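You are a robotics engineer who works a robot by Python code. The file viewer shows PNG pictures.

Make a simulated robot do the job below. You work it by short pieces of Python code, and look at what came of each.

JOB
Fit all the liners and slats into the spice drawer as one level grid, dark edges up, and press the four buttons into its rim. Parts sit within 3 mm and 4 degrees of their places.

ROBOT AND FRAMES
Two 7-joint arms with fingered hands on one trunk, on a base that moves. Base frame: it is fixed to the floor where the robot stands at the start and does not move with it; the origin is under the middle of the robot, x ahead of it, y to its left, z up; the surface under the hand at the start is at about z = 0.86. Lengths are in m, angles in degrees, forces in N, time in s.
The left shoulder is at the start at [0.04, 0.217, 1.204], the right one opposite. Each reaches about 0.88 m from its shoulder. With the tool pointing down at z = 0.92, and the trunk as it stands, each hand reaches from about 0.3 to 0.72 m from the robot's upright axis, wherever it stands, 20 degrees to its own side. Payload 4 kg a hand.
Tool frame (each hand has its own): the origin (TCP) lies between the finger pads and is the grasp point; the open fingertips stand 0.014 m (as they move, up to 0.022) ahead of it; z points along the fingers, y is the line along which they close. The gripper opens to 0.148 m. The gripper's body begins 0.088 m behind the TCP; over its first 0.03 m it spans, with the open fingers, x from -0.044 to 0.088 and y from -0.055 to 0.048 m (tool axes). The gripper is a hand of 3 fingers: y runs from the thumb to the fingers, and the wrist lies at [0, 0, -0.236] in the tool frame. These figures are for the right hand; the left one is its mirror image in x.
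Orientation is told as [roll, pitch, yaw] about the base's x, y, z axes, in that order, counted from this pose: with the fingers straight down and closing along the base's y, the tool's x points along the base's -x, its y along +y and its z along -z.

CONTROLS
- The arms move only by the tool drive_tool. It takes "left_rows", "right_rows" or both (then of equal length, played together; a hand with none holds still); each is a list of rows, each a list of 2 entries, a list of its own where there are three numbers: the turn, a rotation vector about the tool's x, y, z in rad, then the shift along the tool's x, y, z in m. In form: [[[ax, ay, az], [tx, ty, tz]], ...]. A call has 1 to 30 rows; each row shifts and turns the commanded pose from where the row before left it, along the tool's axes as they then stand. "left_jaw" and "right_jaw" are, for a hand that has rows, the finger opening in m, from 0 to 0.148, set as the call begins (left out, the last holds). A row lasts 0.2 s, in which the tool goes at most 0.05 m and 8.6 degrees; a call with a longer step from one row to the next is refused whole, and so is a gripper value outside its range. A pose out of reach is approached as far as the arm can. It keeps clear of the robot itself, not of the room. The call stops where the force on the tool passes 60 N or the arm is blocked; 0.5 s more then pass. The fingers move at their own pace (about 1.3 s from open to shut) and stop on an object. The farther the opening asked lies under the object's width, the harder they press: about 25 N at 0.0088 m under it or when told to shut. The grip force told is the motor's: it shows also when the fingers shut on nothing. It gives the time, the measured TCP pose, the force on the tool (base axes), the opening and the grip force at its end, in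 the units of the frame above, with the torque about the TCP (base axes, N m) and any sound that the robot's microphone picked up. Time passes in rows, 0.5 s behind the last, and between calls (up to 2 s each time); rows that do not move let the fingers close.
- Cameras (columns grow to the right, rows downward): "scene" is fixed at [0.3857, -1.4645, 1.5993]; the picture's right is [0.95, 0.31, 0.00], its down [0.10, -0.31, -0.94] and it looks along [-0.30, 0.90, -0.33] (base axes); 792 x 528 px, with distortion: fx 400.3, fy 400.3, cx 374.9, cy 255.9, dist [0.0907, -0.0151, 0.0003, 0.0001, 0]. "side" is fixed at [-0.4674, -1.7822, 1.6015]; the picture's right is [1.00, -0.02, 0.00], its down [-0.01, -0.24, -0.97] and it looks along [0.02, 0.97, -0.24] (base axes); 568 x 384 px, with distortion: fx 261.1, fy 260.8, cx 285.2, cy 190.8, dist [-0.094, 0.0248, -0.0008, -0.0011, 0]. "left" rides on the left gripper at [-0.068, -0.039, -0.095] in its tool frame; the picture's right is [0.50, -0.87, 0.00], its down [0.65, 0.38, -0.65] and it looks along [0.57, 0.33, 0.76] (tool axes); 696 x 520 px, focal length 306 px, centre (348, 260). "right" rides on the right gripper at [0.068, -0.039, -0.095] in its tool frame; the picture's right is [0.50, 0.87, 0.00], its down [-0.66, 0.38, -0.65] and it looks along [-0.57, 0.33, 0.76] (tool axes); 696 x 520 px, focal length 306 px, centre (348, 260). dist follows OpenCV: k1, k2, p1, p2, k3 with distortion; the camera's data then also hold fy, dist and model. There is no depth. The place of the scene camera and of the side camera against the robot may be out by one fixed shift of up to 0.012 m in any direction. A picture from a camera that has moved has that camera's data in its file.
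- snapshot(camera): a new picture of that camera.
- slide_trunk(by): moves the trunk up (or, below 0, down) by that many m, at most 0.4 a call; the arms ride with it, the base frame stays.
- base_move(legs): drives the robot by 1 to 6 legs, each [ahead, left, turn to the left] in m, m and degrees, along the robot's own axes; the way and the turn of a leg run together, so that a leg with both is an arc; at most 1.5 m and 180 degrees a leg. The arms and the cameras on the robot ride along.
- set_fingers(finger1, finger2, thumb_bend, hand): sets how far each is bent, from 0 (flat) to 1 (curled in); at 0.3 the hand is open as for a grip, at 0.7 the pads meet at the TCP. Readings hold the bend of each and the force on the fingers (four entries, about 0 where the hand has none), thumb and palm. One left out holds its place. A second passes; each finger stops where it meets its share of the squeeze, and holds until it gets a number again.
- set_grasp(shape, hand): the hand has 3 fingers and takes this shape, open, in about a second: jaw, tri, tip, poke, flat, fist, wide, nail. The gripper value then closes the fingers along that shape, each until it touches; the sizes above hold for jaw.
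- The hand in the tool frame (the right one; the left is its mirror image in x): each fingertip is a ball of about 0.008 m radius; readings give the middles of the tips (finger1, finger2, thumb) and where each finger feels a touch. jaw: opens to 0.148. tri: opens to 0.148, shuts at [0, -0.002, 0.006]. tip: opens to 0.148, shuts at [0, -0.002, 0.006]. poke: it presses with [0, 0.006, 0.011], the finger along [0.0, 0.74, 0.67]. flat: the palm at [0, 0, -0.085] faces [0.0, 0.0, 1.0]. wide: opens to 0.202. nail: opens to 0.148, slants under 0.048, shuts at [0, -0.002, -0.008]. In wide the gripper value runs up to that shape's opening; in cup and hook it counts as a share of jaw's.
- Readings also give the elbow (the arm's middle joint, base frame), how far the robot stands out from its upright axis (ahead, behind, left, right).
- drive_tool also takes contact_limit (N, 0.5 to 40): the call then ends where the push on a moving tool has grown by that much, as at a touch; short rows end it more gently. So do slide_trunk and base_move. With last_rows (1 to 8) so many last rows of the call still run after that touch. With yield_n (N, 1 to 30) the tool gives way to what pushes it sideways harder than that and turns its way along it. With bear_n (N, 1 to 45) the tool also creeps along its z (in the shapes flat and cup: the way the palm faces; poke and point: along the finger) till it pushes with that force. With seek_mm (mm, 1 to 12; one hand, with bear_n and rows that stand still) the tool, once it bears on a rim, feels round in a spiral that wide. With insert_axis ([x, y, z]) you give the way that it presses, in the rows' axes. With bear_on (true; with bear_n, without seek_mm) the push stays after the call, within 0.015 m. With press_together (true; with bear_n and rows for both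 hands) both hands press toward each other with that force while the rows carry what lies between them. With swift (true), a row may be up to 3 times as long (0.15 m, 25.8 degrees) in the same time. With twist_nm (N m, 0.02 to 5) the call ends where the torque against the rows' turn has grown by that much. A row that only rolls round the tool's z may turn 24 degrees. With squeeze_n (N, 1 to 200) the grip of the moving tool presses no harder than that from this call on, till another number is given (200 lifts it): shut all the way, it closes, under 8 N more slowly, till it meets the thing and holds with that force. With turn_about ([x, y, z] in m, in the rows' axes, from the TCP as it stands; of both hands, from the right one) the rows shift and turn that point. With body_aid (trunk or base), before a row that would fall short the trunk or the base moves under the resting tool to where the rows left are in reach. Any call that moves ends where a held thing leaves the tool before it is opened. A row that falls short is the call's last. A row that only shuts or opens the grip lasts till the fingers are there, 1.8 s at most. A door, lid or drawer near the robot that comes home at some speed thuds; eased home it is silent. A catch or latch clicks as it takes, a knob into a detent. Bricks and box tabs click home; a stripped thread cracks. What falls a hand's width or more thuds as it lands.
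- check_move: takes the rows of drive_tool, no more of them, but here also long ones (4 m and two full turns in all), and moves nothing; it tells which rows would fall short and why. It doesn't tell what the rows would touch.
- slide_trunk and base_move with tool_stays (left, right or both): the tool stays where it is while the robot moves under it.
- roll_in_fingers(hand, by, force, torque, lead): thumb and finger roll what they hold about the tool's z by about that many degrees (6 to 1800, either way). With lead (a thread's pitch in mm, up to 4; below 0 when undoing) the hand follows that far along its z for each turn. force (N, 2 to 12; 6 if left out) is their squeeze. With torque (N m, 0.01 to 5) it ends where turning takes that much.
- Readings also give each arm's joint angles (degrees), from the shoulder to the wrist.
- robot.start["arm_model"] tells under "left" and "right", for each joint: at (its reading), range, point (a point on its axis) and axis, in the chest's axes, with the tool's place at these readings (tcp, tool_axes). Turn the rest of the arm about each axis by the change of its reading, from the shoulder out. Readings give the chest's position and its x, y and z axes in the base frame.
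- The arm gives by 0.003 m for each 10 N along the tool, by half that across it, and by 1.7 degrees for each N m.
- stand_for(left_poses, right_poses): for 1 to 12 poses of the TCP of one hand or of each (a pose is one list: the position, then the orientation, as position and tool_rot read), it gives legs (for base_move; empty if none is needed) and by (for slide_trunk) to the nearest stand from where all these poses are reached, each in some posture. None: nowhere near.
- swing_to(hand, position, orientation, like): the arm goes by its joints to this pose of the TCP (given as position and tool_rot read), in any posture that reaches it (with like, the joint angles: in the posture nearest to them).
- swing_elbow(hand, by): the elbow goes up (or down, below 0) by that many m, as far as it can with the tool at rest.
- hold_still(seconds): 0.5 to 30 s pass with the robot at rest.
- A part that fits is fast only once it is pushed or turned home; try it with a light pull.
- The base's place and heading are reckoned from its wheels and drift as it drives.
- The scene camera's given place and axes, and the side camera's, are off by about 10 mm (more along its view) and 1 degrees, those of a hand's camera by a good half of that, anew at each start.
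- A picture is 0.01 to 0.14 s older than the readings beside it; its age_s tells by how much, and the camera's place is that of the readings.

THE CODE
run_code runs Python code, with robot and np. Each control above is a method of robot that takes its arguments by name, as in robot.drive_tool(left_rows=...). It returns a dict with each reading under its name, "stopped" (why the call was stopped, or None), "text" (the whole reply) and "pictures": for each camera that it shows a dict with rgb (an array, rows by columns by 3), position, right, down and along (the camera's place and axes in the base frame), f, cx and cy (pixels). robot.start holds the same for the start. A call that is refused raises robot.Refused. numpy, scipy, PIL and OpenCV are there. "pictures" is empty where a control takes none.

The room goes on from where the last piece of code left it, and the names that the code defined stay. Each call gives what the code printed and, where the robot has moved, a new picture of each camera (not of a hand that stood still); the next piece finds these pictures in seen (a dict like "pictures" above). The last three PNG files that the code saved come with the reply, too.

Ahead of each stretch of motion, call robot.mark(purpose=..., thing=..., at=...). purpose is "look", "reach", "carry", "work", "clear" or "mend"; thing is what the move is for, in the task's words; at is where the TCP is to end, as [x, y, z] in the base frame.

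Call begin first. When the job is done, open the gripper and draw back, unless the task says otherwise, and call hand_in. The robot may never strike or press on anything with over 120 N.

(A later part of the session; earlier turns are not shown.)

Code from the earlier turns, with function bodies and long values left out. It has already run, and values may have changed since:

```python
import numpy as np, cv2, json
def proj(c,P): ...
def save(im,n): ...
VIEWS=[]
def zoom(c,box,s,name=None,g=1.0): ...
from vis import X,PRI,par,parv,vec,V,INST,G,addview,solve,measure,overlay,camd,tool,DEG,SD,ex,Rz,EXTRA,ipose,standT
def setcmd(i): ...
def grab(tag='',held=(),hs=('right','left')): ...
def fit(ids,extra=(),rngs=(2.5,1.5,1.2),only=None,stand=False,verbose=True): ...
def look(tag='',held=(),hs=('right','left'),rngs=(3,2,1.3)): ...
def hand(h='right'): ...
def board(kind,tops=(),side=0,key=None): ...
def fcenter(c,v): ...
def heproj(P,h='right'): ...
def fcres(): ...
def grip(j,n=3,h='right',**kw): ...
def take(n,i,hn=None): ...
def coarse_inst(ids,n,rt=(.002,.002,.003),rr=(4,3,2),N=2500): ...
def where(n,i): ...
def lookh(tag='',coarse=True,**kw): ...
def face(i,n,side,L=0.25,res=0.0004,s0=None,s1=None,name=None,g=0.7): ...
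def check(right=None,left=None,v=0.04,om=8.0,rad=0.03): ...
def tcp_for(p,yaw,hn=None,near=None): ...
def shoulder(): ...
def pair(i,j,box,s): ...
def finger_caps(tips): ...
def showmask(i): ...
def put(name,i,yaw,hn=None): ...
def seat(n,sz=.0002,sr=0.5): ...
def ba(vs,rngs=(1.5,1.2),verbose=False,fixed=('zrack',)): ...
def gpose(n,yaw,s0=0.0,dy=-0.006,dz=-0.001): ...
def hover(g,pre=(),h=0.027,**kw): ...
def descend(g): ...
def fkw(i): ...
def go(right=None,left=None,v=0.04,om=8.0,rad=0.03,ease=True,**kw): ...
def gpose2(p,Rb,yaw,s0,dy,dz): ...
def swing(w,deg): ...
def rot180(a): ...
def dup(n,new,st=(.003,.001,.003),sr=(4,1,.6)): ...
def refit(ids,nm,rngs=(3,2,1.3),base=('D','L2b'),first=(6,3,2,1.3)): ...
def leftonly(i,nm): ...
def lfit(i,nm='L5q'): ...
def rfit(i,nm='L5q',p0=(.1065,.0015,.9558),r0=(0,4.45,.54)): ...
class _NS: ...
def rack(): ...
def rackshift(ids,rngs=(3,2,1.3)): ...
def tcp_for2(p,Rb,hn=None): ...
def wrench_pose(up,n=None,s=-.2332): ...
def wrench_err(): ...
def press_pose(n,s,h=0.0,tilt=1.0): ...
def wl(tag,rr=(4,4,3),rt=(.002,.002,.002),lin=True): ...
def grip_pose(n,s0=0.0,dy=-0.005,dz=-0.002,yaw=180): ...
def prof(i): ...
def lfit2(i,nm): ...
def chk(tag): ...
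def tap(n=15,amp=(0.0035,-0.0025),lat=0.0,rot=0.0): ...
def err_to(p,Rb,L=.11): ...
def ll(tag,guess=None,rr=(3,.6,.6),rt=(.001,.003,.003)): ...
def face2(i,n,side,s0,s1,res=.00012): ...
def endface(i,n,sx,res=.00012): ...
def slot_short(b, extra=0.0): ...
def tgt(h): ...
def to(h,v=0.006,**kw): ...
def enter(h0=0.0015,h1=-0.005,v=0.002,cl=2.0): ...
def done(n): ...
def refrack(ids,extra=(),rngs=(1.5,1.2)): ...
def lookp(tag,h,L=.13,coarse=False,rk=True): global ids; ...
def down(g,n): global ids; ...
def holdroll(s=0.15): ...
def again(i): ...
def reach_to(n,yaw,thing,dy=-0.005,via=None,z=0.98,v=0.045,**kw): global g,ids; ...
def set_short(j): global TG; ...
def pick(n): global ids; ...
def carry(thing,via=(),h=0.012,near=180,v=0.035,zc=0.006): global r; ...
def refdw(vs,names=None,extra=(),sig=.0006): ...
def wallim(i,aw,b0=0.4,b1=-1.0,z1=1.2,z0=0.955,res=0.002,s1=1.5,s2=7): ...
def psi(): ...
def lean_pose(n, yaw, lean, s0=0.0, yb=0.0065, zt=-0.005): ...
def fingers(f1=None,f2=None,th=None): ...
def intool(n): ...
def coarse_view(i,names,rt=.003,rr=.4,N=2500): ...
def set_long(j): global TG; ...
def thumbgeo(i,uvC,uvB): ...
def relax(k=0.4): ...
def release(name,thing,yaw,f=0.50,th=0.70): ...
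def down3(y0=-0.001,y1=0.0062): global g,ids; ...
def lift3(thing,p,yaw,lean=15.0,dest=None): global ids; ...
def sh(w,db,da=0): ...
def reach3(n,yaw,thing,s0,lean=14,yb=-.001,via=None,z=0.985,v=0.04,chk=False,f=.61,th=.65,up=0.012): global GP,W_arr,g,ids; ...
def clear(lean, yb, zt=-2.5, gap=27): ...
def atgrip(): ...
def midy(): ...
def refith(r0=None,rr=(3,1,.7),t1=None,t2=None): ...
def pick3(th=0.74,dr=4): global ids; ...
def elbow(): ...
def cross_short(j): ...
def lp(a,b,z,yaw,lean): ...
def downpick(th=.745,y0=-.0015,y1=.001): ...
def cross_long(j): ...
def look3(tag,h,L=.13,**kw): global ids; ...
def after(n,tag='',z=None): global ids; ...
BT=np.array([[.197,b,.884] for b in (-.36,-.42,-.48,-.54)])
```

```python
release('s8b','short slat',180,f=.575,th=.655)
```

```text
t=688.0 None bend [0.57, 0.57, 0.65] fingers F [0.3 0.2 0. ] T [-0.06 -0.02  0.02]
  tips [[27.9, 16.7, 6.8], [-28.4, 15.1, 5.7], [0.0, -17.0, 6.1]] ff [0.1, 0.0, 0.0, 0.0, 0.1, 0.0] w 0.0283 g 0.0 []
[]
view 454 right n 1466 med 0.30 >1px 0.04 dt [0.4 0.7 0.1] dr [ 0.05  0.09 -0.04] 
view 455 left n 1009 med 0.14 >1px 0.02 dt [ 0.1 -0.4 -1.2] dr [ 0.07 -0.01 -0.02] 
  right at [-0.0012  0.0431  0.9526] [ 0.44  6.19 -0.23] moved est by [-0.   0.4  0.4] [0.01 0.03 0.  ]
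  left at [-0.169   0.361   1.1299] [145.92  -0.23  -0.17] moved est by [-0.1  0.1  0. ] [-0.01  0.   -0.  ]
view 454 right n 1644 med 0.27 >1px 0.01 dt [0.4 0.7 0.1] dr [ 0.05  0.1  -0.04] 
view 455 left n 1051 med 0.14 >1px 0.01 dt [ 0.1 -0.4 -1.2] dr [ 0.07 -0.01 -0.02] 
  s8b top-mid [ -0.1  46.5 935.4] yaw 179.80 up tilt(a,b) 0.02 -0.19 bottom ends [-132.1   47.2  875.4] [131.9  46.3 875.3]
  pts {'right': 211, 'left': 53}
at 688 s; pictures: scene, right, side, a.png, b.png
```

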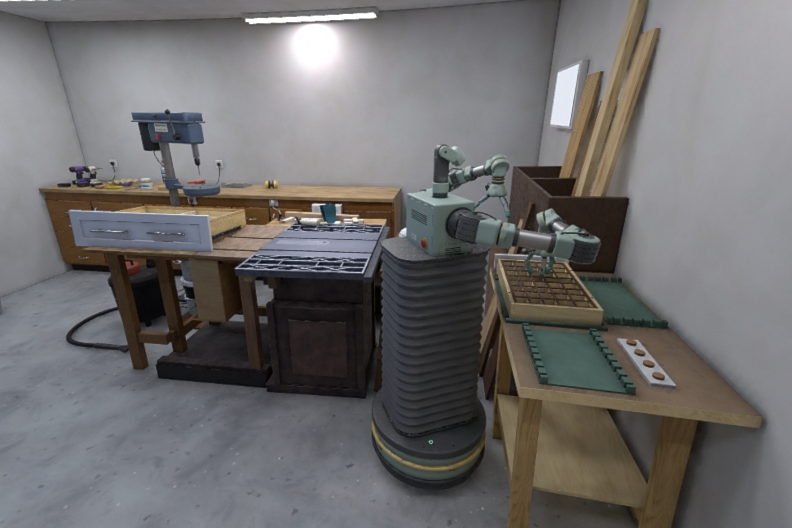

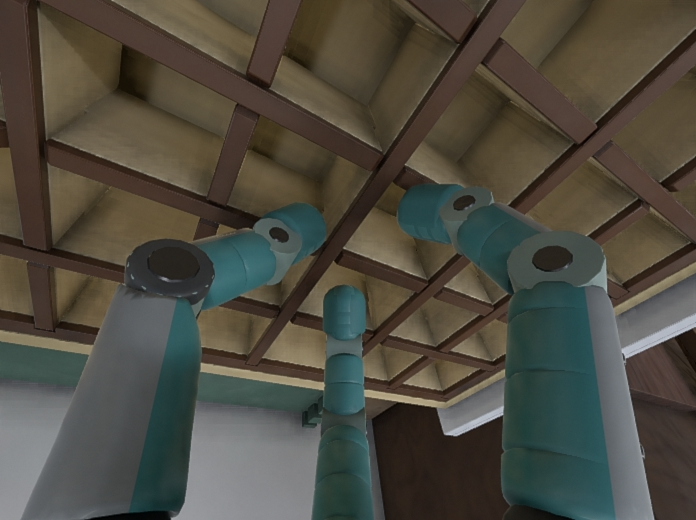

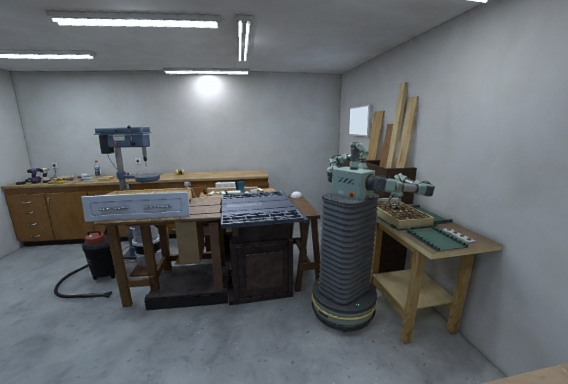

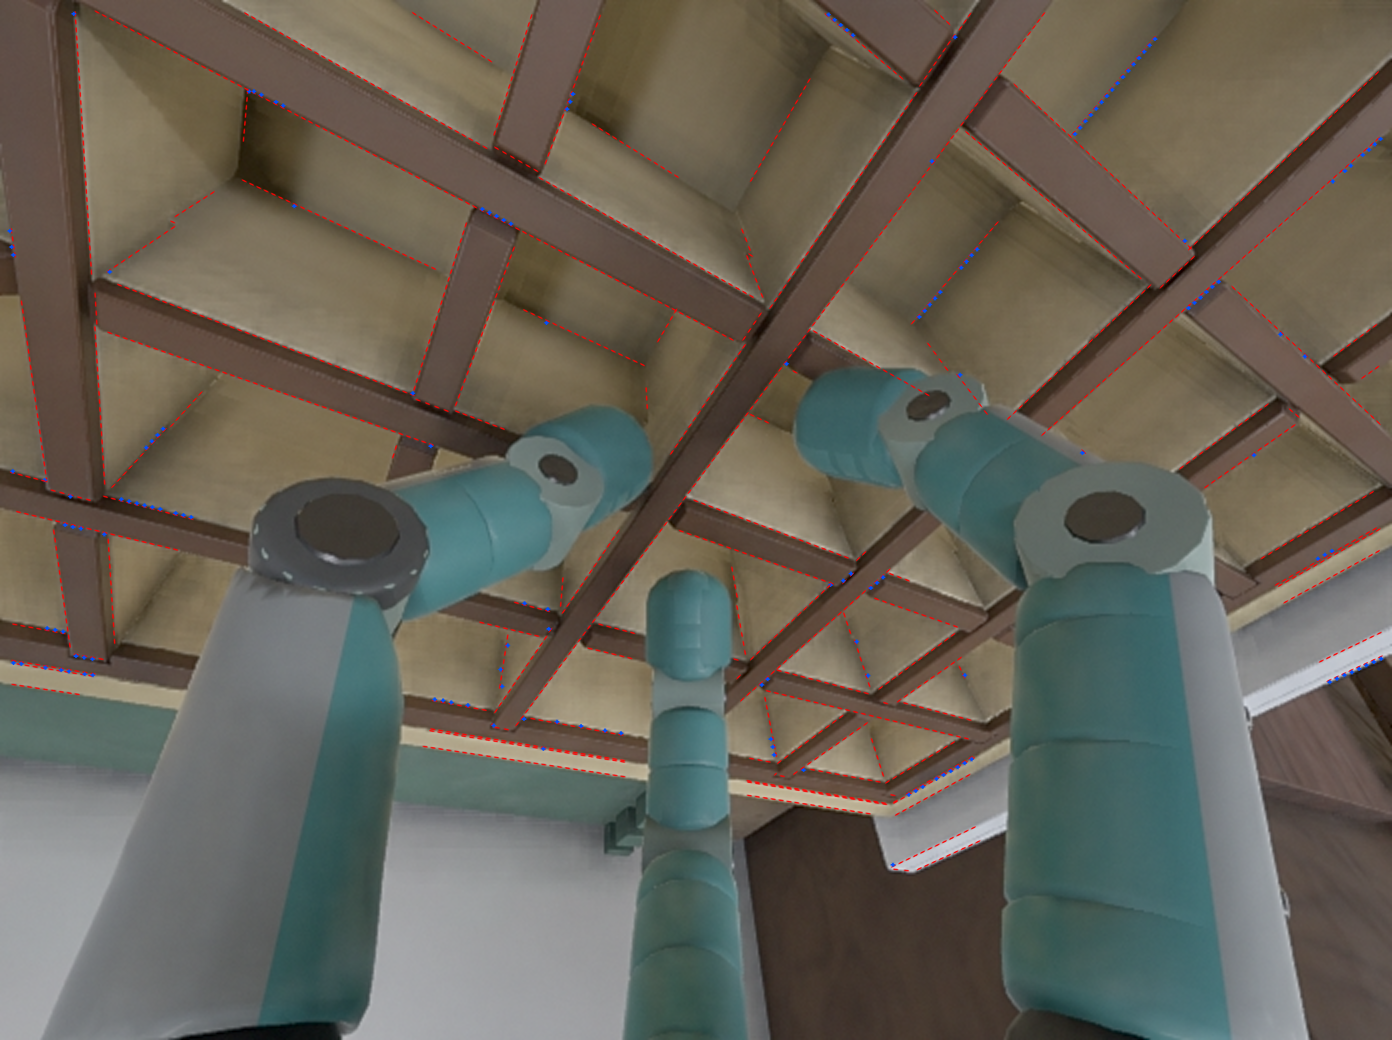

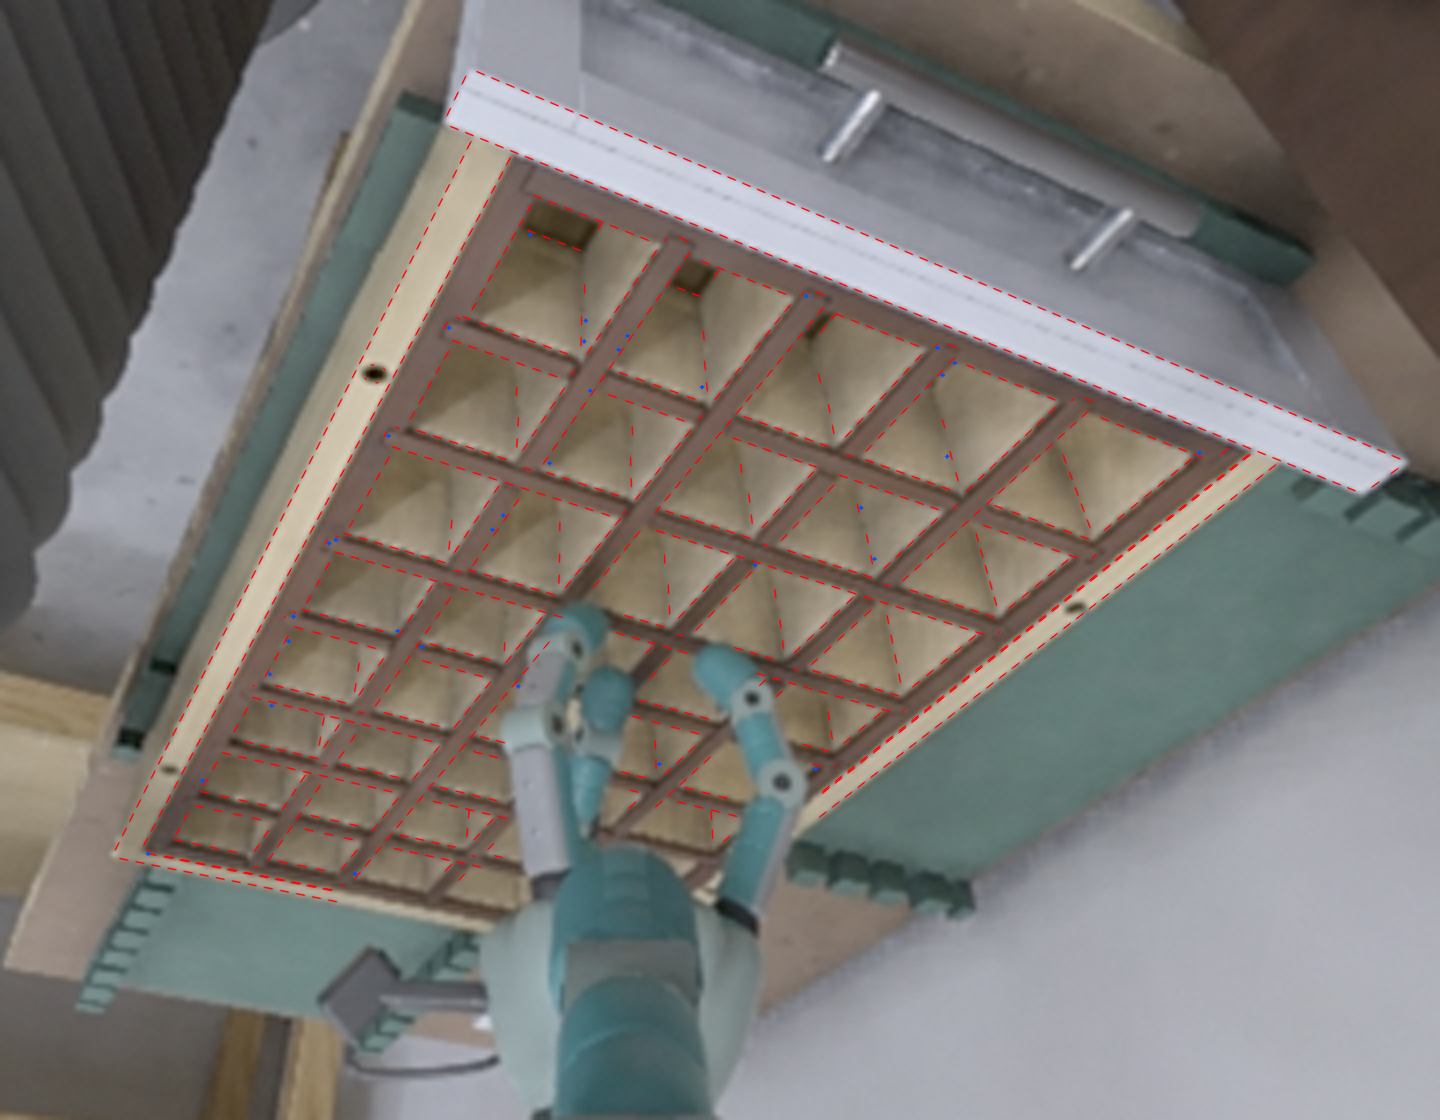

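```python
done('s8b')
print(BT)
cands=[]
for i in range(len(VIEWS)):
    if i not in V: continue
    try: c=camd(i)
    except Exception as e: continue
    for k,b in enumerate(BT):
        d=np.array(b)-c['position']; z=d@c['along']
        if z<0.03: continue
        uv=proj(c,np.array(b))
        uv=np.ravel(uv)
        if 10<uv[0]<686 and 10<uv[1]<510:
            im=c['rgb']; px=im[int(uv[1]),int(uv[0])].astype(float)
            if px[0]>1.35*px[1] and px[0]>1.7*px[2]:
                cands.append((round(float(np.linalg.norm(d)),3),i,k,uv.round(0).tolist(),round(float(np.degrees(np.arcsin(-d[2]/np.linalg.norm(d)))))))
cands.sort()
for c in cands[:60]: print(c)
```

```text
view 454 right n 1638 med 0.27 >1px 0.02 dt [0.4 0.7 0.1] dr [ 0.05  0.1  -0.04] 
view 455 left n 1050 med 0.13 >1px 0.01 dt [ 0.1 -0.4 -1.2] dr [ 0.07 -0.01 -0.02] 
  s8b top-mid [ -0.2  46.5 935.4] yaw 179.79 up tilt(a,b) 0.00 -0.19 bottom ends [-132.2   47.2  875.4] [131.8  46.2 875.4]
[[ 0.197 -0.36   0.884]
 [ 0.197 -0.42   0.884]
 [ 0.197 -0.48   0.884]
 [ 0.197 -0.54   0.884]]
(0.559, 316, 0, [382.0, 420.0], 17)
(0.56, 320, 0, [383.0, 416.0], 16)
(0.56, 322, 0, [383.0, 416.0], 16)
(0.564, 318, 0, [381.0, 408.0], 17)
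(0.615, 250, 2, [299.0, 430.0], 14)
(0.615, 252, 2, [299.0, 430.0], 14)
(0.902, 189, 2, [444.0, 407.0], 22)
(0.956, 185, 3, [440.0, 416.0], 21)
at 688 s; pictures: none, as the robot has not moved
```

```python
from scipy import ndimage as ndi
def orange(im):
    f=im.astype(np.float32); hsv=cv2.cvtColor(im,cv2.COLOR_RGB2HSV)
    return (hsv[...,0]>=5)&(hsv[...,0]<=16)&(hsv[...,1]>125)&(hsv[...,2]>70)
res=[]
for i in range(len(VIEWS)):
    if i not in V: continue
    try: c=camd(i)
    except Exception as e: continue
    uv=proj(c,np.array(BT)); ok=(uv[:,0]>-20)&(uv[:,0]<716)&(uv[:,1]>-20)&(uv[:,1]<540)
    if not ok.any(): continue
    m=orange(c['rgb']); lab,n=ndi.label(m)
    bl=[]
    for k in range(1,n+1):
        ar=(lab==k).sum()
        if ar<40: continue
        cy,cx=ndi.center_of_mass(lab==k)
        if np.min(np.linalg.norm(uv-[cx,cy],axis=1))<40: bl.append((int(ar),round(cx),round(cy)))
    if bl:
        d=np.linalg.norm(np.array(BT)-c['position'],axis=1).min()
        res.append((round(d,3),i,V[i]['hand'],c['position'].round(3).tolist(),bl))
res.sort()
for r_ in res[:50]: print(r_)
```

```text
(np.float64(0.436), 240, 'right', [0.286, 0.049, 1.007], [(40, 15, 433)])
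at 688 s; pictures: none, as the robot has not moved
```

```python
res=[]
for i in range(len(VIEWS)):
    if i not in V: continue
    try: c=camd(i)
    except Exception as e: continue
    uv=proj(c,np.array(BT)); ok=(uv[:,0]>5)&(uv[:,0]<690)&(uv[:,1]>5)&(uv[:,1]<515)
    if not ok.any(): continue
    d=np.linalg.norm(np.array(BT)[ok]-c['position'],axis=1).min()
    res.append((round(float(d),3),i,V[i]['hand'],c['position'].round(3).tolist(),uv[ok].round(0).tolist()))
res.sort()
for r_ in res[:45]: print(r_)
tiles=[]; used=[]
for d,i,h,p,uv in res:
    if any(np.linalg.norm(np.array(p)-q)<0.02 for q in used): continue
    used.append(np.array(p)); u=np.array(uv); cx,cy=u.mean(0)
    x0=int(np.clip(cx-100,0,696-200)); y0=int(np.clip(cy-75,0,520-150))
    im=zoom(V[i],(x0,y0,x0+200,y0+150),2.3).copy(); cv2.putText(im,'%d d=%.2f'%(i,d),(5,20),0,.6,(255,0,0),2)
    for q in u: cv2.circle(im,tuple(int(x) for x in (q-[x0,y0])*2.3),3,(0,0,255),-1)
    tiles.append(im)
    if len(tiles)==12: break
while len(tiles)<12: tiles.append(tiles[0]*0)
save(np.vstack([np.hstack(tiles[k*3:k*3+3]) for k in range(4)]),'a.png')
```

```text
(0.272, 112, 'right', [0.163, -0.192, 1.096], [[580.0, 90.0], [631.0, 132.0], [673.0, 168.0]])
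(0.273, 148, 'right', [0.165, -0.19, 1.096], [[577.0, 96.0], [627.0, 138.0], [668.0, 173.0]])
(0.273, 152, 'right', [0.163, -0.189, 1.095], [[582.0, 95.0], [631.0, 138.0], [672.0, 173.0]])
(0.273, 154, 'right', [0.158, -0.19, 1.094], [[588.0, 86.0], [638.0, 131.0], [679.0, 167.0]])
(0.274, 136, 'right', [0.165, -0.191, 1.097], [[576.0, 95.0], [626.0, 137.0], [667.0, 172.0]])
(0.274, 138, 'right', [0.165, -0.19, 1.097], [[577.0, 95.0], [627.0, 137.0], [668.0, 172.0]])
(0.274, 140, 'right', [0.165, -0.19, 1.097], [[577.0, 95.0], [627.0, 137.0], [668.0, 172.0]])
(0.274, 142, 'right', [0.165, -0.19, 1.097], [[577.0, 95.0], [627.0, 137.0], [668.0, 172.0]])
(0.274, 144, 'right', [0.165, -0.191, 1.097], [[577.0, 95.0], [627.0, 137.0], [668.0, 172.0]])
(0.274, 146, 'right', [0.166, -0.191, 1.097], [[573.0, 96.0], [624.0, 138.0], [665.0, 172.0]])
(0.274, 150, 'right', [0.165, -0.19, 1.096], [[577.0, 96.0], [627.0, 138.0], [668.0, 173.0]])
(0.275, 134, 'right', [0.165, -0.19, 1.097], [[576.0, 95.0], [626.0, 137.0], [667.0, 172.0]])
(0.275, 156, 'right', [0.166, -0.19, 1.098], [[575.0, 96.0], [624.0, 138.0], [665.0, 173.0]])
(0.279, 130, 'right', [0.155, -0.187, 1.099], [[557.0, 105.0], [603.0, 146.0], [640.0, 180.0], [671.0, 208.0]])
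(0.28, 128, 'right', [0.155, -0.188, 1.1], [[556.0, 104.0], [601.0, 146.0], [638.0, 180.0], [669.0, 208.0]])
(0.289, 132, 'right', [0.164, -0.19, 1.115], [[556.0, 83.0], [604.0, 123.0], [643.0, 157.0], [676.0, 185.0]])
(0.3, 170, 'right', [0.056, -0.124, 1.006], [[369.0, 404.0], [339.0, 428.0], [316.0, 447.0], [297.0, 463.0]])
(0.3, 198, 'right', [-0.068, -0.423, 1.025], [[263.0, 377.0], [195.0, 359.0], [115.0, 339.0], [21.0, 314.0]])
(0.3, 202, 'right', [-0.069, -0.424, 1.023], [[263.0, 379.0], [195.0, 362.0], [115.0, 341.0], [21.0, 317.0]])
(0.3, 436, 'right', [-0.069, -0.399, 1.02], [[225.0, 370.0], [148.0, 356.0], [56.0, 339.0]])
(0.3, 438, 'right', [-0.069, -0.401, 1.02], [[226.0, 369.0], [149.0, 355.0], [57.0, 337.0]])
(0.301, 110, 'right', [0.164, -0.188, 1.128], [[558.0, 83.0], [605.0, 123.0], [644.0, 156.0], [678.0, 185.0]])
(0.301, 126, 'right', [0.15, -0.185, 1.124], [[548.0, 90.0], [592.0, 130.0], [629.0, 164.0], [660.0, 192.0]])
(0.301, 200, 'right', [-0.069, -0.424, 1.024], [[263.0, 378.0], [195.0, 360.0], [116.0, 340.0], [22.0, 316.0]])
(0.304, 50, 'right', [0.075, -0.127, 1.037], [[334.0, 366.0], [307.0, 392.0], [285.0, 414.0], [266.0, 431.0]])
(0.304, 108, 'right', [0.164, -0.2, 1.14], [[557.0, 79.0], [607.0, 120.0], [650.0, 155.0], [687.0, 185.0]])
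(0.308, 64, 'right', [0.077, -0.125, 1.044], [[332.0, 359.0], [305.0, 385.0], [283.0, 406.0], [265.0, 424.0]])
(0.308, 92, 'right', [0.06, -0.124, 1.026], [[326.0, 353.0], [300.0, 380.0], [279.0, 401.0], [262.0, 419.0]])
(0.309, 94, 'right', [0.045, -0.123, 1.011], [[315.0, 345.0], [290.0, 372.0], [270.0, 394.0], [253.0, 412.0]])
(0.309, 102, 'right', [0.052, -0.121, 1.016], [[320.0, 351.0], [295.0, 377.0], [274.0, 399.0], [257.0, 417.0]])
(0.31, 440, 'right', [-0.069, -0.411, 1.043], [[230.0, 343.0], [157.0, 332.0], [68.0, 318.0]])
(0.311, 98, 'right', [0.033, -0.125, 1.004], [[312.0, 341.0], [287.0, 369.0], [266.0, 391.0], [249.0, 410.0]])
(0.311, 100, 'right', [0.033, -0.124, 1.003], [[311.0, 340.0], [287.0, 368.0], [266.0, 390.0], [249.0, 409.0]])
(0.312, 96, 'right', [0.037, -0.122, 1.008], [[314.0, 343.0], [290.0, 370.0], [269.0, 392.0], [252.0, 411.0]])
(0.312, 196, 'right', [-0.069, -0.422, 1.045], [[266.0, 356.0], [201.0, 338.0], [128.0, 317.0], [41.0, 293.0]])
(0.313, 434, 'right', [-0.069, -0.4, 1.048], [[233.0, 343.0], [163.0, 327.0], [80.0, 309.0]])
(0.315, 62, 'right', [0.079, -0.124, 1.056], [[330.0, 348.0], [304.0, 375.0], [283.0, 397.0], [265.0, 415.0]])
(0.315, 66, 'right', [0.068, -0.123, 1.046], [[353.0, 354.0], [328.0, 381.0], [308.0, 403.0], [292.0, 422.0]])
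(0.316, 168, 'right', [0.042, -0.122, 1.024], [[390.0, 388.0], [362.0, 413.0], [339.0, 433.0], [320.0, 449.0]])
(0.317, 166, 'right', [0.057, -0.124, 1.044], [[364.0, 364.0], [337.0, 390.0], [315.0, 412.0], [297.0, 429.0]])
(0.318, 84, 'right', [0.078, -0.139, 1.079], [[343.0, 320.0], [317.0, 349.0], [296.0, 372.0], [278.0, 392.0]])
(0.319, 80, 'right', [0.07, -0.141, 1.078], [[347.0, 319.0], [320.0, 347.0], [299.0, 371.0], [281.0, 390.0]])
(0.319, 82, 'right', [0.07, -0.141, 1.078], [[347.0, 319.0], [320.0, 347.0], [299.0, 371.0], [281.0, 390.0]])
(0.319, 88, 'right', [0.071, -0.142, 1.079], [[344.0, 318.0], [318.0, 347.0], [297.0, 371.0], [279.0, 390.0]])
(0.321, 86, 'right', [0.07, -0.143, 1.083], [[348.0, 317.0], [322.0, 346.0], [300.0, 369.0], [282.0, 389.0]])
at 688 s; pictures: a.png
```

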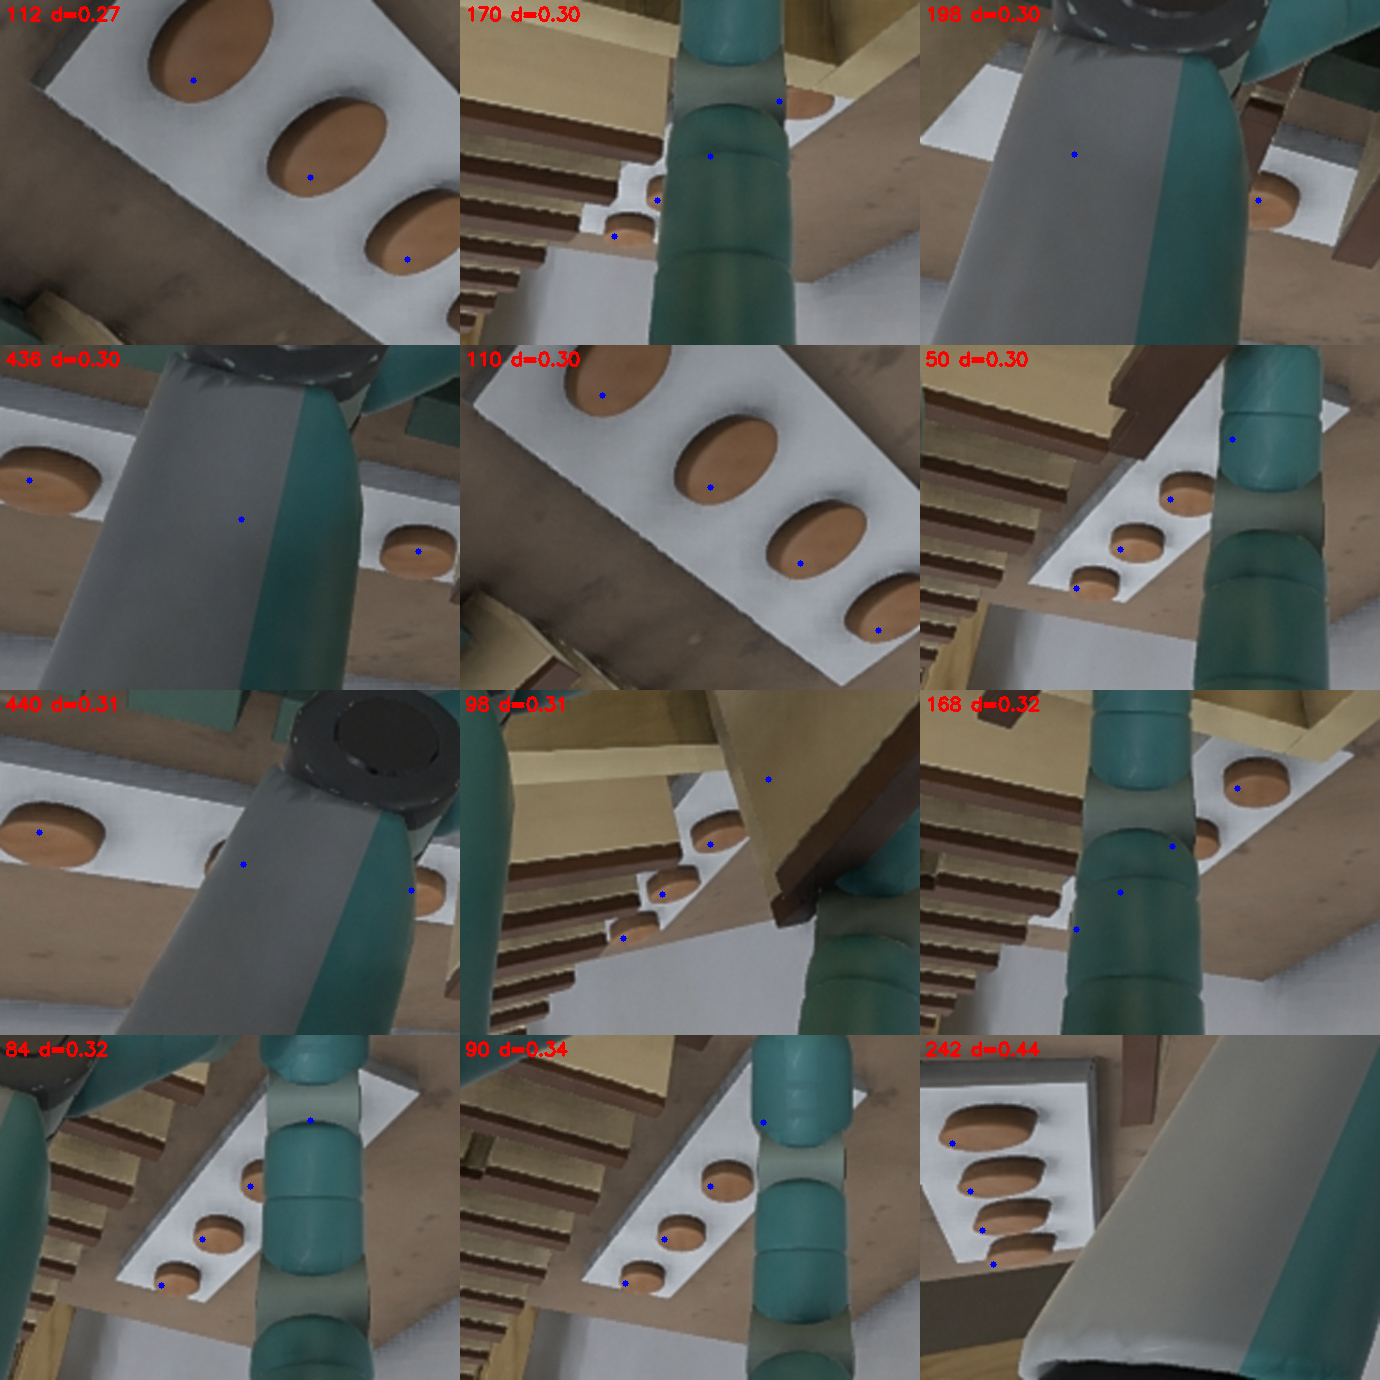

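```python
from scipy.optimize import least_squares
def samp(im,uv):
    return np.stack([ndi.map_coordinates(im[...,k],[uv[...,1],uv[...,0]],order=1,mode='nearest') for k in range(im.shape[2])],-1)
def chroma(im):
    f=im.astype(np.float32); return ((f[...,0]-f[...,2])/(f.sum(-1)+30)*3)[...,None]
def cyl_pts(c,p,R,r,h,n=72):
    # p: centre of top face, R[:,2] up. returns outline samples: (theta, level) list
    th=np.arange(n)*2*np.pi/n; d=np.cos(th)[:,None]*R[:,0]+np.sin(th)[:,None]*R[:,1]
    face=((c['position']-(p+r*d))*d).sum(1)>0
    return [(t,0) for t,f in zip(th,face) if not f]+[(t,1) for t,f in zip(th,face) if f], [(t,0) for t,f in zip(th,face) if f]
def cyl_P(p,R,r,h,tl):
    tl=np.array(tl); d=np.cos(tl[:,0])[:,None]*R[:,0]+np.sin(tl[:,0])[:,None]*R[:,1]
    return p+r*d-tl[:,1:2]*h*R[:,2]
def cyl_obs(c,p,R,r,h,rng=4,inner=True):
    out,inn=cyl_pts(c,p,R,r,h); ch=chroma(c['rgb']); g=c['rgb'].astype(np.float32).sum(-1,keepdims=True); O=[]
    s=np.arange(-rng,rng+.01,.25)
    for kind,tl in (('o',out),('i',inn if inner else [])):
        if not tl: continue
        uv=proj(c,cyl_P(p,R,r,h,tl)); uv2=proj(c,cyl_P(p,R,r,h,[(t+.01,l) for t,l in tl])); tg=uv2-uv; tg/=np.linalg.norm(tg,axis=1)[:,None]
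        nn=np.c_[tg[:,1],-tg[:,0]]; cen=proj(c,p-np.array([l for t,l in tl])[:,None]*h*R[:,2]); nn*=np.sign(((uv-cen)*nn).sum(1))[:,None]
        for k in range(len(tl)):
            if not(4<uv[k,0]<691 and 4<uv[k,1]<515): continue
            L=uv[k]+s[:,None]*nn[k]
            if kind=='o':
                a=samp(c['rgb'].astype(np.float32),L-.75*nn[k]); b=samp(c['rgb'].astype(np.float32),L+.75*nn[k])
                ci=samp(ch,L-1.8*nn[k])[:,0]; co=samp(ch,L+1.8*nn[k]); co=co[:,0]
                sc=np.linalg.norm(a-b,axis=1)*((ci>0.33)&(co<0.25)&(co>-0.12))
                gr=np.linalg.norm(a-b,axis=1)
                if sc.max()<25: continue
            else:
                a=samp(g,L-.75*nn[k])[:,0]; b=samp(g,L+.75*nn[k])[:,0]
                ci=samp(ch,L-1.2*nn[k])[:,0]; co=samp(ch,L+1.2*nn[k])[:,0]
                gr=a-b; sc=gr*((ci>0.33)&(co>0.33))
                if sc.max()<22: continue
            j=int(np.argmax(sc))
            if j in(0,len(s)-1): continue
            w=np.clip(gr[max(0,j-3):j+4]-.6*gr[j],0,None); x=(w*s[max(0,j-3):j+4]).sum()/w.sum()
            O.append((tl[k],uv[k]+x*nn[k],nn[k],kind))
    return O
def cyl_draw(c,items,box,s):
    im=zoom(c,box,s).copy()
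    for p,R,r,h,O in items:
        o,i_=cyl_pts(c,p,R,r,h)
        for uv in proj(c,cyl_P(p,R,r,h,o+i_)): cv2.circle(im,tuple(int(round(x*16)) for x in (uv-box[:2]+.5)*s-.5),14,(255,0,0),-1,cv2.LINE_AA,4)
        for q in O: cv2.circle(im,tuple(int(round(x*16)) for x in (q[1]-box[:2]+.5)*s-.5),14,(0,0,255) if q[3]=='o' else (0,255,0),-1,cv2.LINE_AA,4)
    return im
I3=np.eye(3)
def fit_tray(vs,x,rngs=(8,5,3,2),free=None,shift=0):
    x=np.array(x,float); C={i:camd(i) for i in vs}
    for rng in rngs:
        OB={(i,k):cyl_obs(C[i],np.r_[x[2*k:2*k+2],x[8]],I3,x[9],x[10],rng,inner=rng<=3) for i in vs for k in range(4)}
        x0=x.copy()
        def f(x):
            out=[]
            for (i,k),O in OB.items():
                if len(O)<6: continue
                uv=proj(C[i],cyl_P(np.r_[x[2*k:2*k+2],x[8]],I3,x[9],x[10],[o[0] for o in O]))
                out.append(((uv-np.array([o[1] for o in O]))*np.array([o[2] for o in O])).sum(1))
            return np.concatenate(out+[(x-x0)/np.r_[[.01]*8,[.01 if free is None else free]*3]])
        s=least_squares(f,x,loss='soft_l1',f_scale=.4,x_scale=1e-3); x=s.x
        print(rng,(x*1e3).round(1),'n',len(s.fun),'med %.2f'%np.median(abs(s.fun)))
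    return x,OB,C
vs=[110,128,112,50,84,90,242,168,436,440]
xb,OB,C=fit_tray(vs,[.205,-.36,.205,-.42,.205,-.48,.205,-.54,.884,.016,.008])
tiles=[]
for i in vs[:9]:
    u=proj(C[i],np.array([np.r_[xb[2*k:2*k+2],xb[8]] for k in range(4)])); u=u[(u[:,0]>0)&(u[:,0]<696)]; cx,cy=u.mean(0)
    x0=int(np.clip(cx-80,0,696-160)); y0=int(np.clip(cy-70,0,520-140))
    im=cyl_draw(C[i],[(np.r_[xb[2*k:2*k+2],xb[8]],I3,xb[9],xb[10],OB[i,k]) for k in range(4)],np.array((x0,y0,x0+160,y0+140)),3); cv2.putText(im,str(i),(5,20),0,.6,(255,0,0),2); tiles.append(im)
save(np.vstack([np.hstack(tiles[k*3:k*3+3]) for k in range(3)]),'a.png')
```

```text
8 [ 205.6 -359.5  205.5 -419.6  205.5 -479.3  205.6 -539.7  883.    13.5    8.1] n 1821 med 0.33
5 [ 205.6 -359.6  205.6 -419.8  205.6 -479.5  205.5 -539.9  882.9   13.6    8.3] n 1835 med 0.31
3 [ 205.6 -359.7  205.5 -419.9  205.6 -479.5  205.5 -539.9  882.7   13.6    8. ] n 2611 med 0.33
2 [ 205.6 -359.7  205.5 -419.8  205.6 -479.5  205.5 -539.9  882.7   13.7    8. ] n 2613 med 0.33
at 688 s; pictures: a.png
```

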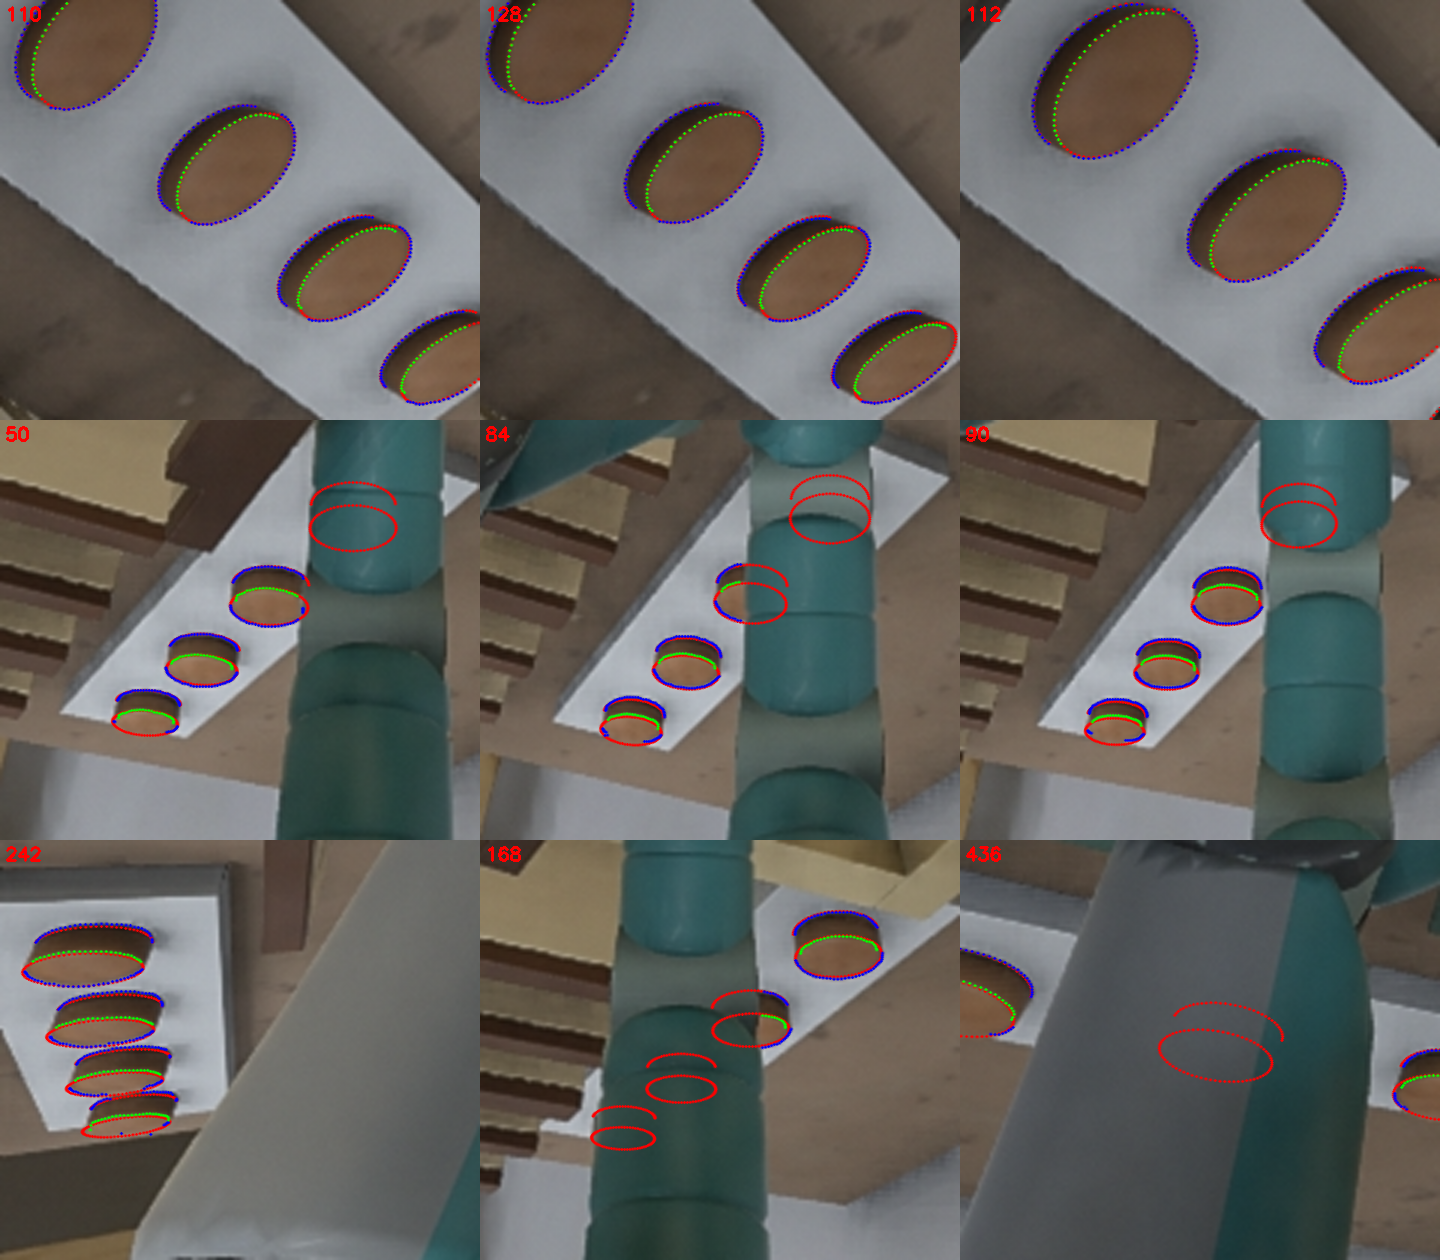

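```python
HO=np.array([[.146,.140,.9359],[.146,-.1475,.9359],[-.146,.140,.9359],[-.146,-.1475,.9359]])
rows=[]; HV={}
for k,hp in enumerate(HO):
    res=[]
    for i in range(200,len(VIEWS)):
        if i not in V: continue
        c=camd(i); uv=proj(c,hp)
        if not(12<uv[0]<684 and 12<uv[1]<508): continue
        d=hp-c['position']; D=np.linalg.norm(d); el=-d[2]/D
        ring=proj(c,hp+np.array([[0,.009,0],[0,-.009,0]])); px=samp(c['rgb'].astype(np.float32),ring); pc=samp(c['rgb'].astype(np.float32),uv[None])[0]
        if not((px[:,0]>px[:,2]+12).all() and (px.sum(1)>300).all() and pc.sum()<0.8*px.sum(1).min()): continue
        res.append((D/np.sqrt(el),i,uv,c['position']))
    res.sort(key=lambda q:q[0]); used=[]; tiles=[]; HV[k]=[]
    for s_,i,uv,p in res:
        if any(np.linalg.norm(p-q)<0.012 for q in used): continue
        used.append(p); HV[k].append(i)
        if len(tiles)<6:
            im=np.pad(V[i]['rgb'],((30,30),(30,30),(0,0))); x0,y0=int(uv[0]),int(uv[1])
            t=zoom(dict(rgb=im),(x0+6,y0+6,x0+54,y0+54),5).copy(); cv2.putText(t,'%d %.2f'%(i,np.linalg.norm(p-hp)),(5,20),0,.6,(255,0,0),2); tiles.append(t)
    while len(tiles)<6: tiles.append(np.zeros((240,240,3),np.uint8))
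    rows.append(np.hstack(tiles)); print(k,HV[k][:25])
save(np.vstack(rows),'a.png')
```

```text
0 [410, 416, 414, 344, 350, 346, 332, 336, 338, 340, 398, 325]
1 [332, 244, 246, 250, 310, 314, 434, 440, 316, 436, 371]
2 [294, 222, 420, 426, 432, 441]
3 [222, 224, 234, 230, 378, 384, 386, 280, 286, 371]
at 688 s; pictures: a.png
```

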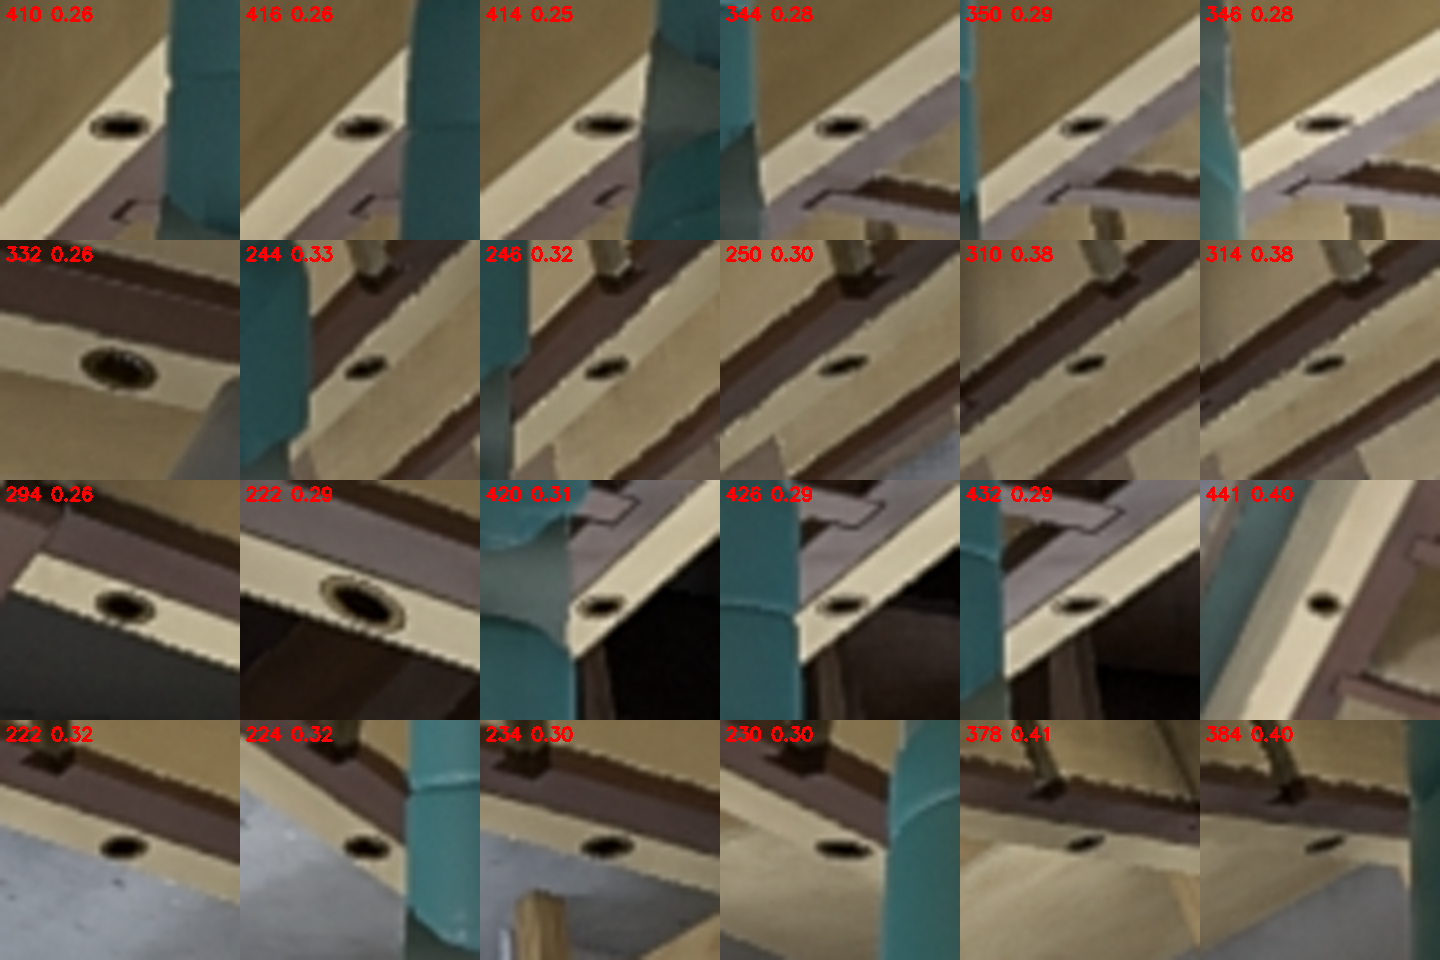

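```python
def hole_c(i,hp,r=.0058):
    c=camd(i); p=np.array(hp,float); g=c['rgb'].astype(np.float32).sum(-1,keepdims=True)
    for it in range(4):
        u=np.arange(-.008,.00801,.0002); A,B=np.meshgrid(u,u,indexing='ij'); P=np.stack([p[0]+A,p[1]+B,A*0+p[2]],-1)
        I=samp(g,proj(c,P))[...,0]; bg=np.median(samp(g,proj(c,p+np.array([[0,s*.009,0] for s in(-1.2,-1,1,1.2)])))); lo=I[np.hypot(A,B)<.003].min()
        w=np.clip((lo+.5*(bg-lo))-I,0,None)*(np.hypot(A,B)<r)*(abs(p[0]+A-hp[0])<.0048)
        p[0]+=(w*A).sum()/w.sum(); p[1]+=(w*B).sum()/w.sum()
    return p,np.sqrt((w>0).sum()*.0002**2/np.pi)
for k in range(4):
    A_=np.zeros((3,3)); b_=np.zeros(3)
    for i in HV[k]:
        p,rr=hole_c(i,HO[k]); c=camd(i); d=p-c['position']; D=np.linalg.norm(d); d/=D
        M=(np.eye(3)-np.outer(d,d))/D**2; A_+=M; b_+=M@p
        print(k,i,(p*1e3).round(1),'r %.1f'%(rr*1e3),'dir',d.round(2))
    print('  tri',(np.linalg.solve(A_,b_)*1e3).round(2))
print({k:round(X[k]*1e3,2) for k in X if not('.' in k)})
```

```text
0 410 [145.8 140.9 935.9] r 3.7 dir [-0.38  0.82 -0.43]
0 416 [145.7 140.7 935.9] r 3.6 dir [-0.43  0.81 -0.41]
0 414 [145.5 140.5 935.9] r 3.5 dir [-0.41  0.85 -0.33]
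0 344 [145.7 140.5 935.9] r 3.3 dir [-0.56  0.73 -0.39]
0 350 [145.7 140.6 935.9] r 3.2 dir [-0.6   0.71 -0.37]
0 346 [145.7 140.6 935.9] r 3.2 dir [-0.58  0.76 -0.31]
0 332 [146.2 140.6 935.9] r 3.8 dir [ 0.56  0.71 -0.43]
0 336 [146.4 140.7 935.9] r 3.9 dir [ 0.58  0.72 -0.39]
0 338 [146.7 140.8 935.9] r 3.9 dir [ 0.59  0.73 -0.34]
0 340 [146.8 140.7 935.9] r 3.9 dir [ 0.6   0.74 -0.31]
0 398 [146.4 140.8 935.9] r 3.9 dir [ 0.51  0.75 -0.41]
0 325 [146.9 139.6 935.9] r 3.6 dir [ 0.66 -0.53 -0.54]
  tri [146.03 140.05 936.2 ]
1 332 [ 146.9 -148.   935.9] r 4.3 dir [ 0.79 -0.1  -0.6 ]
1 244 [ 146.4 -148.2  935.9] r 3.9 dir [ 0.62 -0.64 -0.46]
1 246 [ 146.6 -148.3  935.9] r 3.9 dir [ 0.62 -0.65 -0.43]
1 250 [ 147.  -148.6  935.9] r 3.8 dir [ 0.65 -0.69 -0.32]
1 310 [ 147.1 -148.2  935.9] r 3.7 dir [ 0.73 -0.55 -0.41]
1 314 [ 147.3 -148.3  935.9] r 3.8 dir [ 0.75 -0.55 -0.37]
1 434 [ 146.7 -146.9  935.9] r 3.8 dir [ 0.61  0.72 -0.32]
1 440 [ 146.8 -146.9  935.9] r 3.8 dir [ 0.6   0.74 -0.3 ]
1 316 [ 147.3 -148.4  935.9] r 3.7 dir [ 0.77 -0.57 -0.29]
1 436 [ 147.  -146.7  935.9] r 4.0 dir [ 0.63  0.74 -0.25]
1 371 [ 147.1 -148.8  935.9] r 4.5 dir [ 0.48 -0.78 -0.39]
  tri [ 146.16 -147.74  936.3 ]
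2 294 [-146.2  140.1  935.9] r 4.1 dir [-0.84 -0.23 -0.49]
2 222 [-146.1  140.1  935.9] r 3.6 dir [-0.73  0.4  -0.55]
2 420 [-146.1  140.5  935.9] r 3.3 dir [-0.54  0.68 -0.5 ]
2 426 [-146.1  140.6  935.9] r 3.2 dir [-0.56  0.72 -0.41]
2 432 [-146.   140.9  935.9] r 3.1 dir [-0.57  0.73 -0.36]
2 441 [-145.9  139.8  935.9] r 3.7 dir [ 0.14 -0.69 -0.71]
  tri [-145.76  140.13  936.17]
3 222 [-146.3 -147.8  935.9] r 3.9 dir [-0.67 -0.54 -0.51]
3 224 [-146.4 -148.1  935.9] r 4.0 dir [-0.63 -0.61 -0.48]
3 234 [-146.5 -147.9  935.9] r 3.9 dir [-0.72 -0.57 -0.4 ]
3 230 [-146.9 -148.6  935.9] r 4.0 dir [-0.68 -0.67 -0.31]
3 378 [-146.6 -148.3  935.9] r 3.4 dir [-0.54 -0.76 -0.36]
3 384 [-146.2 -148.5  935.9] r 4.0 dir [-0.54 -0.79 -0.29]
3 386 [-146.1 -148.4  935.9] r 3.9 dir [-0.55 -0.79 -0.26]
3 280 [-146.1 -148.8  935.9] r 4.2 dir [-0.48 -0.82 -0.32]
3 286 [-147.1 -148.8  935.9] r 4.1 dir [-0.47 -0.83 -0.29]
3 371 [-145.8 -148.5  935.9] r 3.9 dir [ 0.09 -0.89 -0.45]
  tri [-145.74 -147.41  936.34]
{'Wa': np.float64(139.88), 'Wb': np.float64(239.75), 'tw': np.float64(11.95), 'zf': np.float64(875.49), 'zr': np.float64(935.87), 'hb0': np.float64(-147.4), 'hb1': np.float64(139.83), 'hr': np.float64(4.03), 'kn': np.float64(78.94), 'kf': np.float64(-38.18), 'kr': np.float64(44.44), 'kl': np.float64(-8.92), 'kw': np.float64(11.98), 'kd': np.float64(11.3), 'kh': np.float64(8.23), 'fz': np.float64(955.91), 'fa': np.float64(163.91), 'ft': np.float64(17.69), 'fb': np.float64(12.3), 'twb': np.float64(12.13), 'H': np.float64(60.05), 'ts': np.float64(7.97), 'tl': np.float64(12.15), 'tbd': np.float64(3.65), 'Ll': np.float64(463.74), 'Lli': np.float64(478.78), 'Ls': 263.5, 'Lsi': 263.5, 'nw': np.float64(8.93), 'nwb': np.float64(8.75), 'nws': np.float64(11.09), 'ndt': np.float64(29.74), 'ndb':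 np.float64(30.96), 'gd': np.float64(5.14), 'gw': np.float64(9.07), 'rb': np.float64(12.92), 'gb0': np.float64(-175.79), 'gb1': np.float64(-119.87), 'gb2': np.float64(-67.94), 'gb3': np.float64(-7.99), 'gb4': np.float64(46.02), 'gb5': np.float64(111.94), 'gb6': np.float64(167.81), 'ga0': -72.0, 'ga1': -16.0, 'ga2': 34.0, 'ga3': 82.0, 'tlb': np.float64(11.5), 'tsb': np.float64(7.46), 'zrack': 929.0, 'ch': np.float64(0.3), 'gws': np.float64(9.15)}
at 688 s; pictures: none, as the robot has not moved
```

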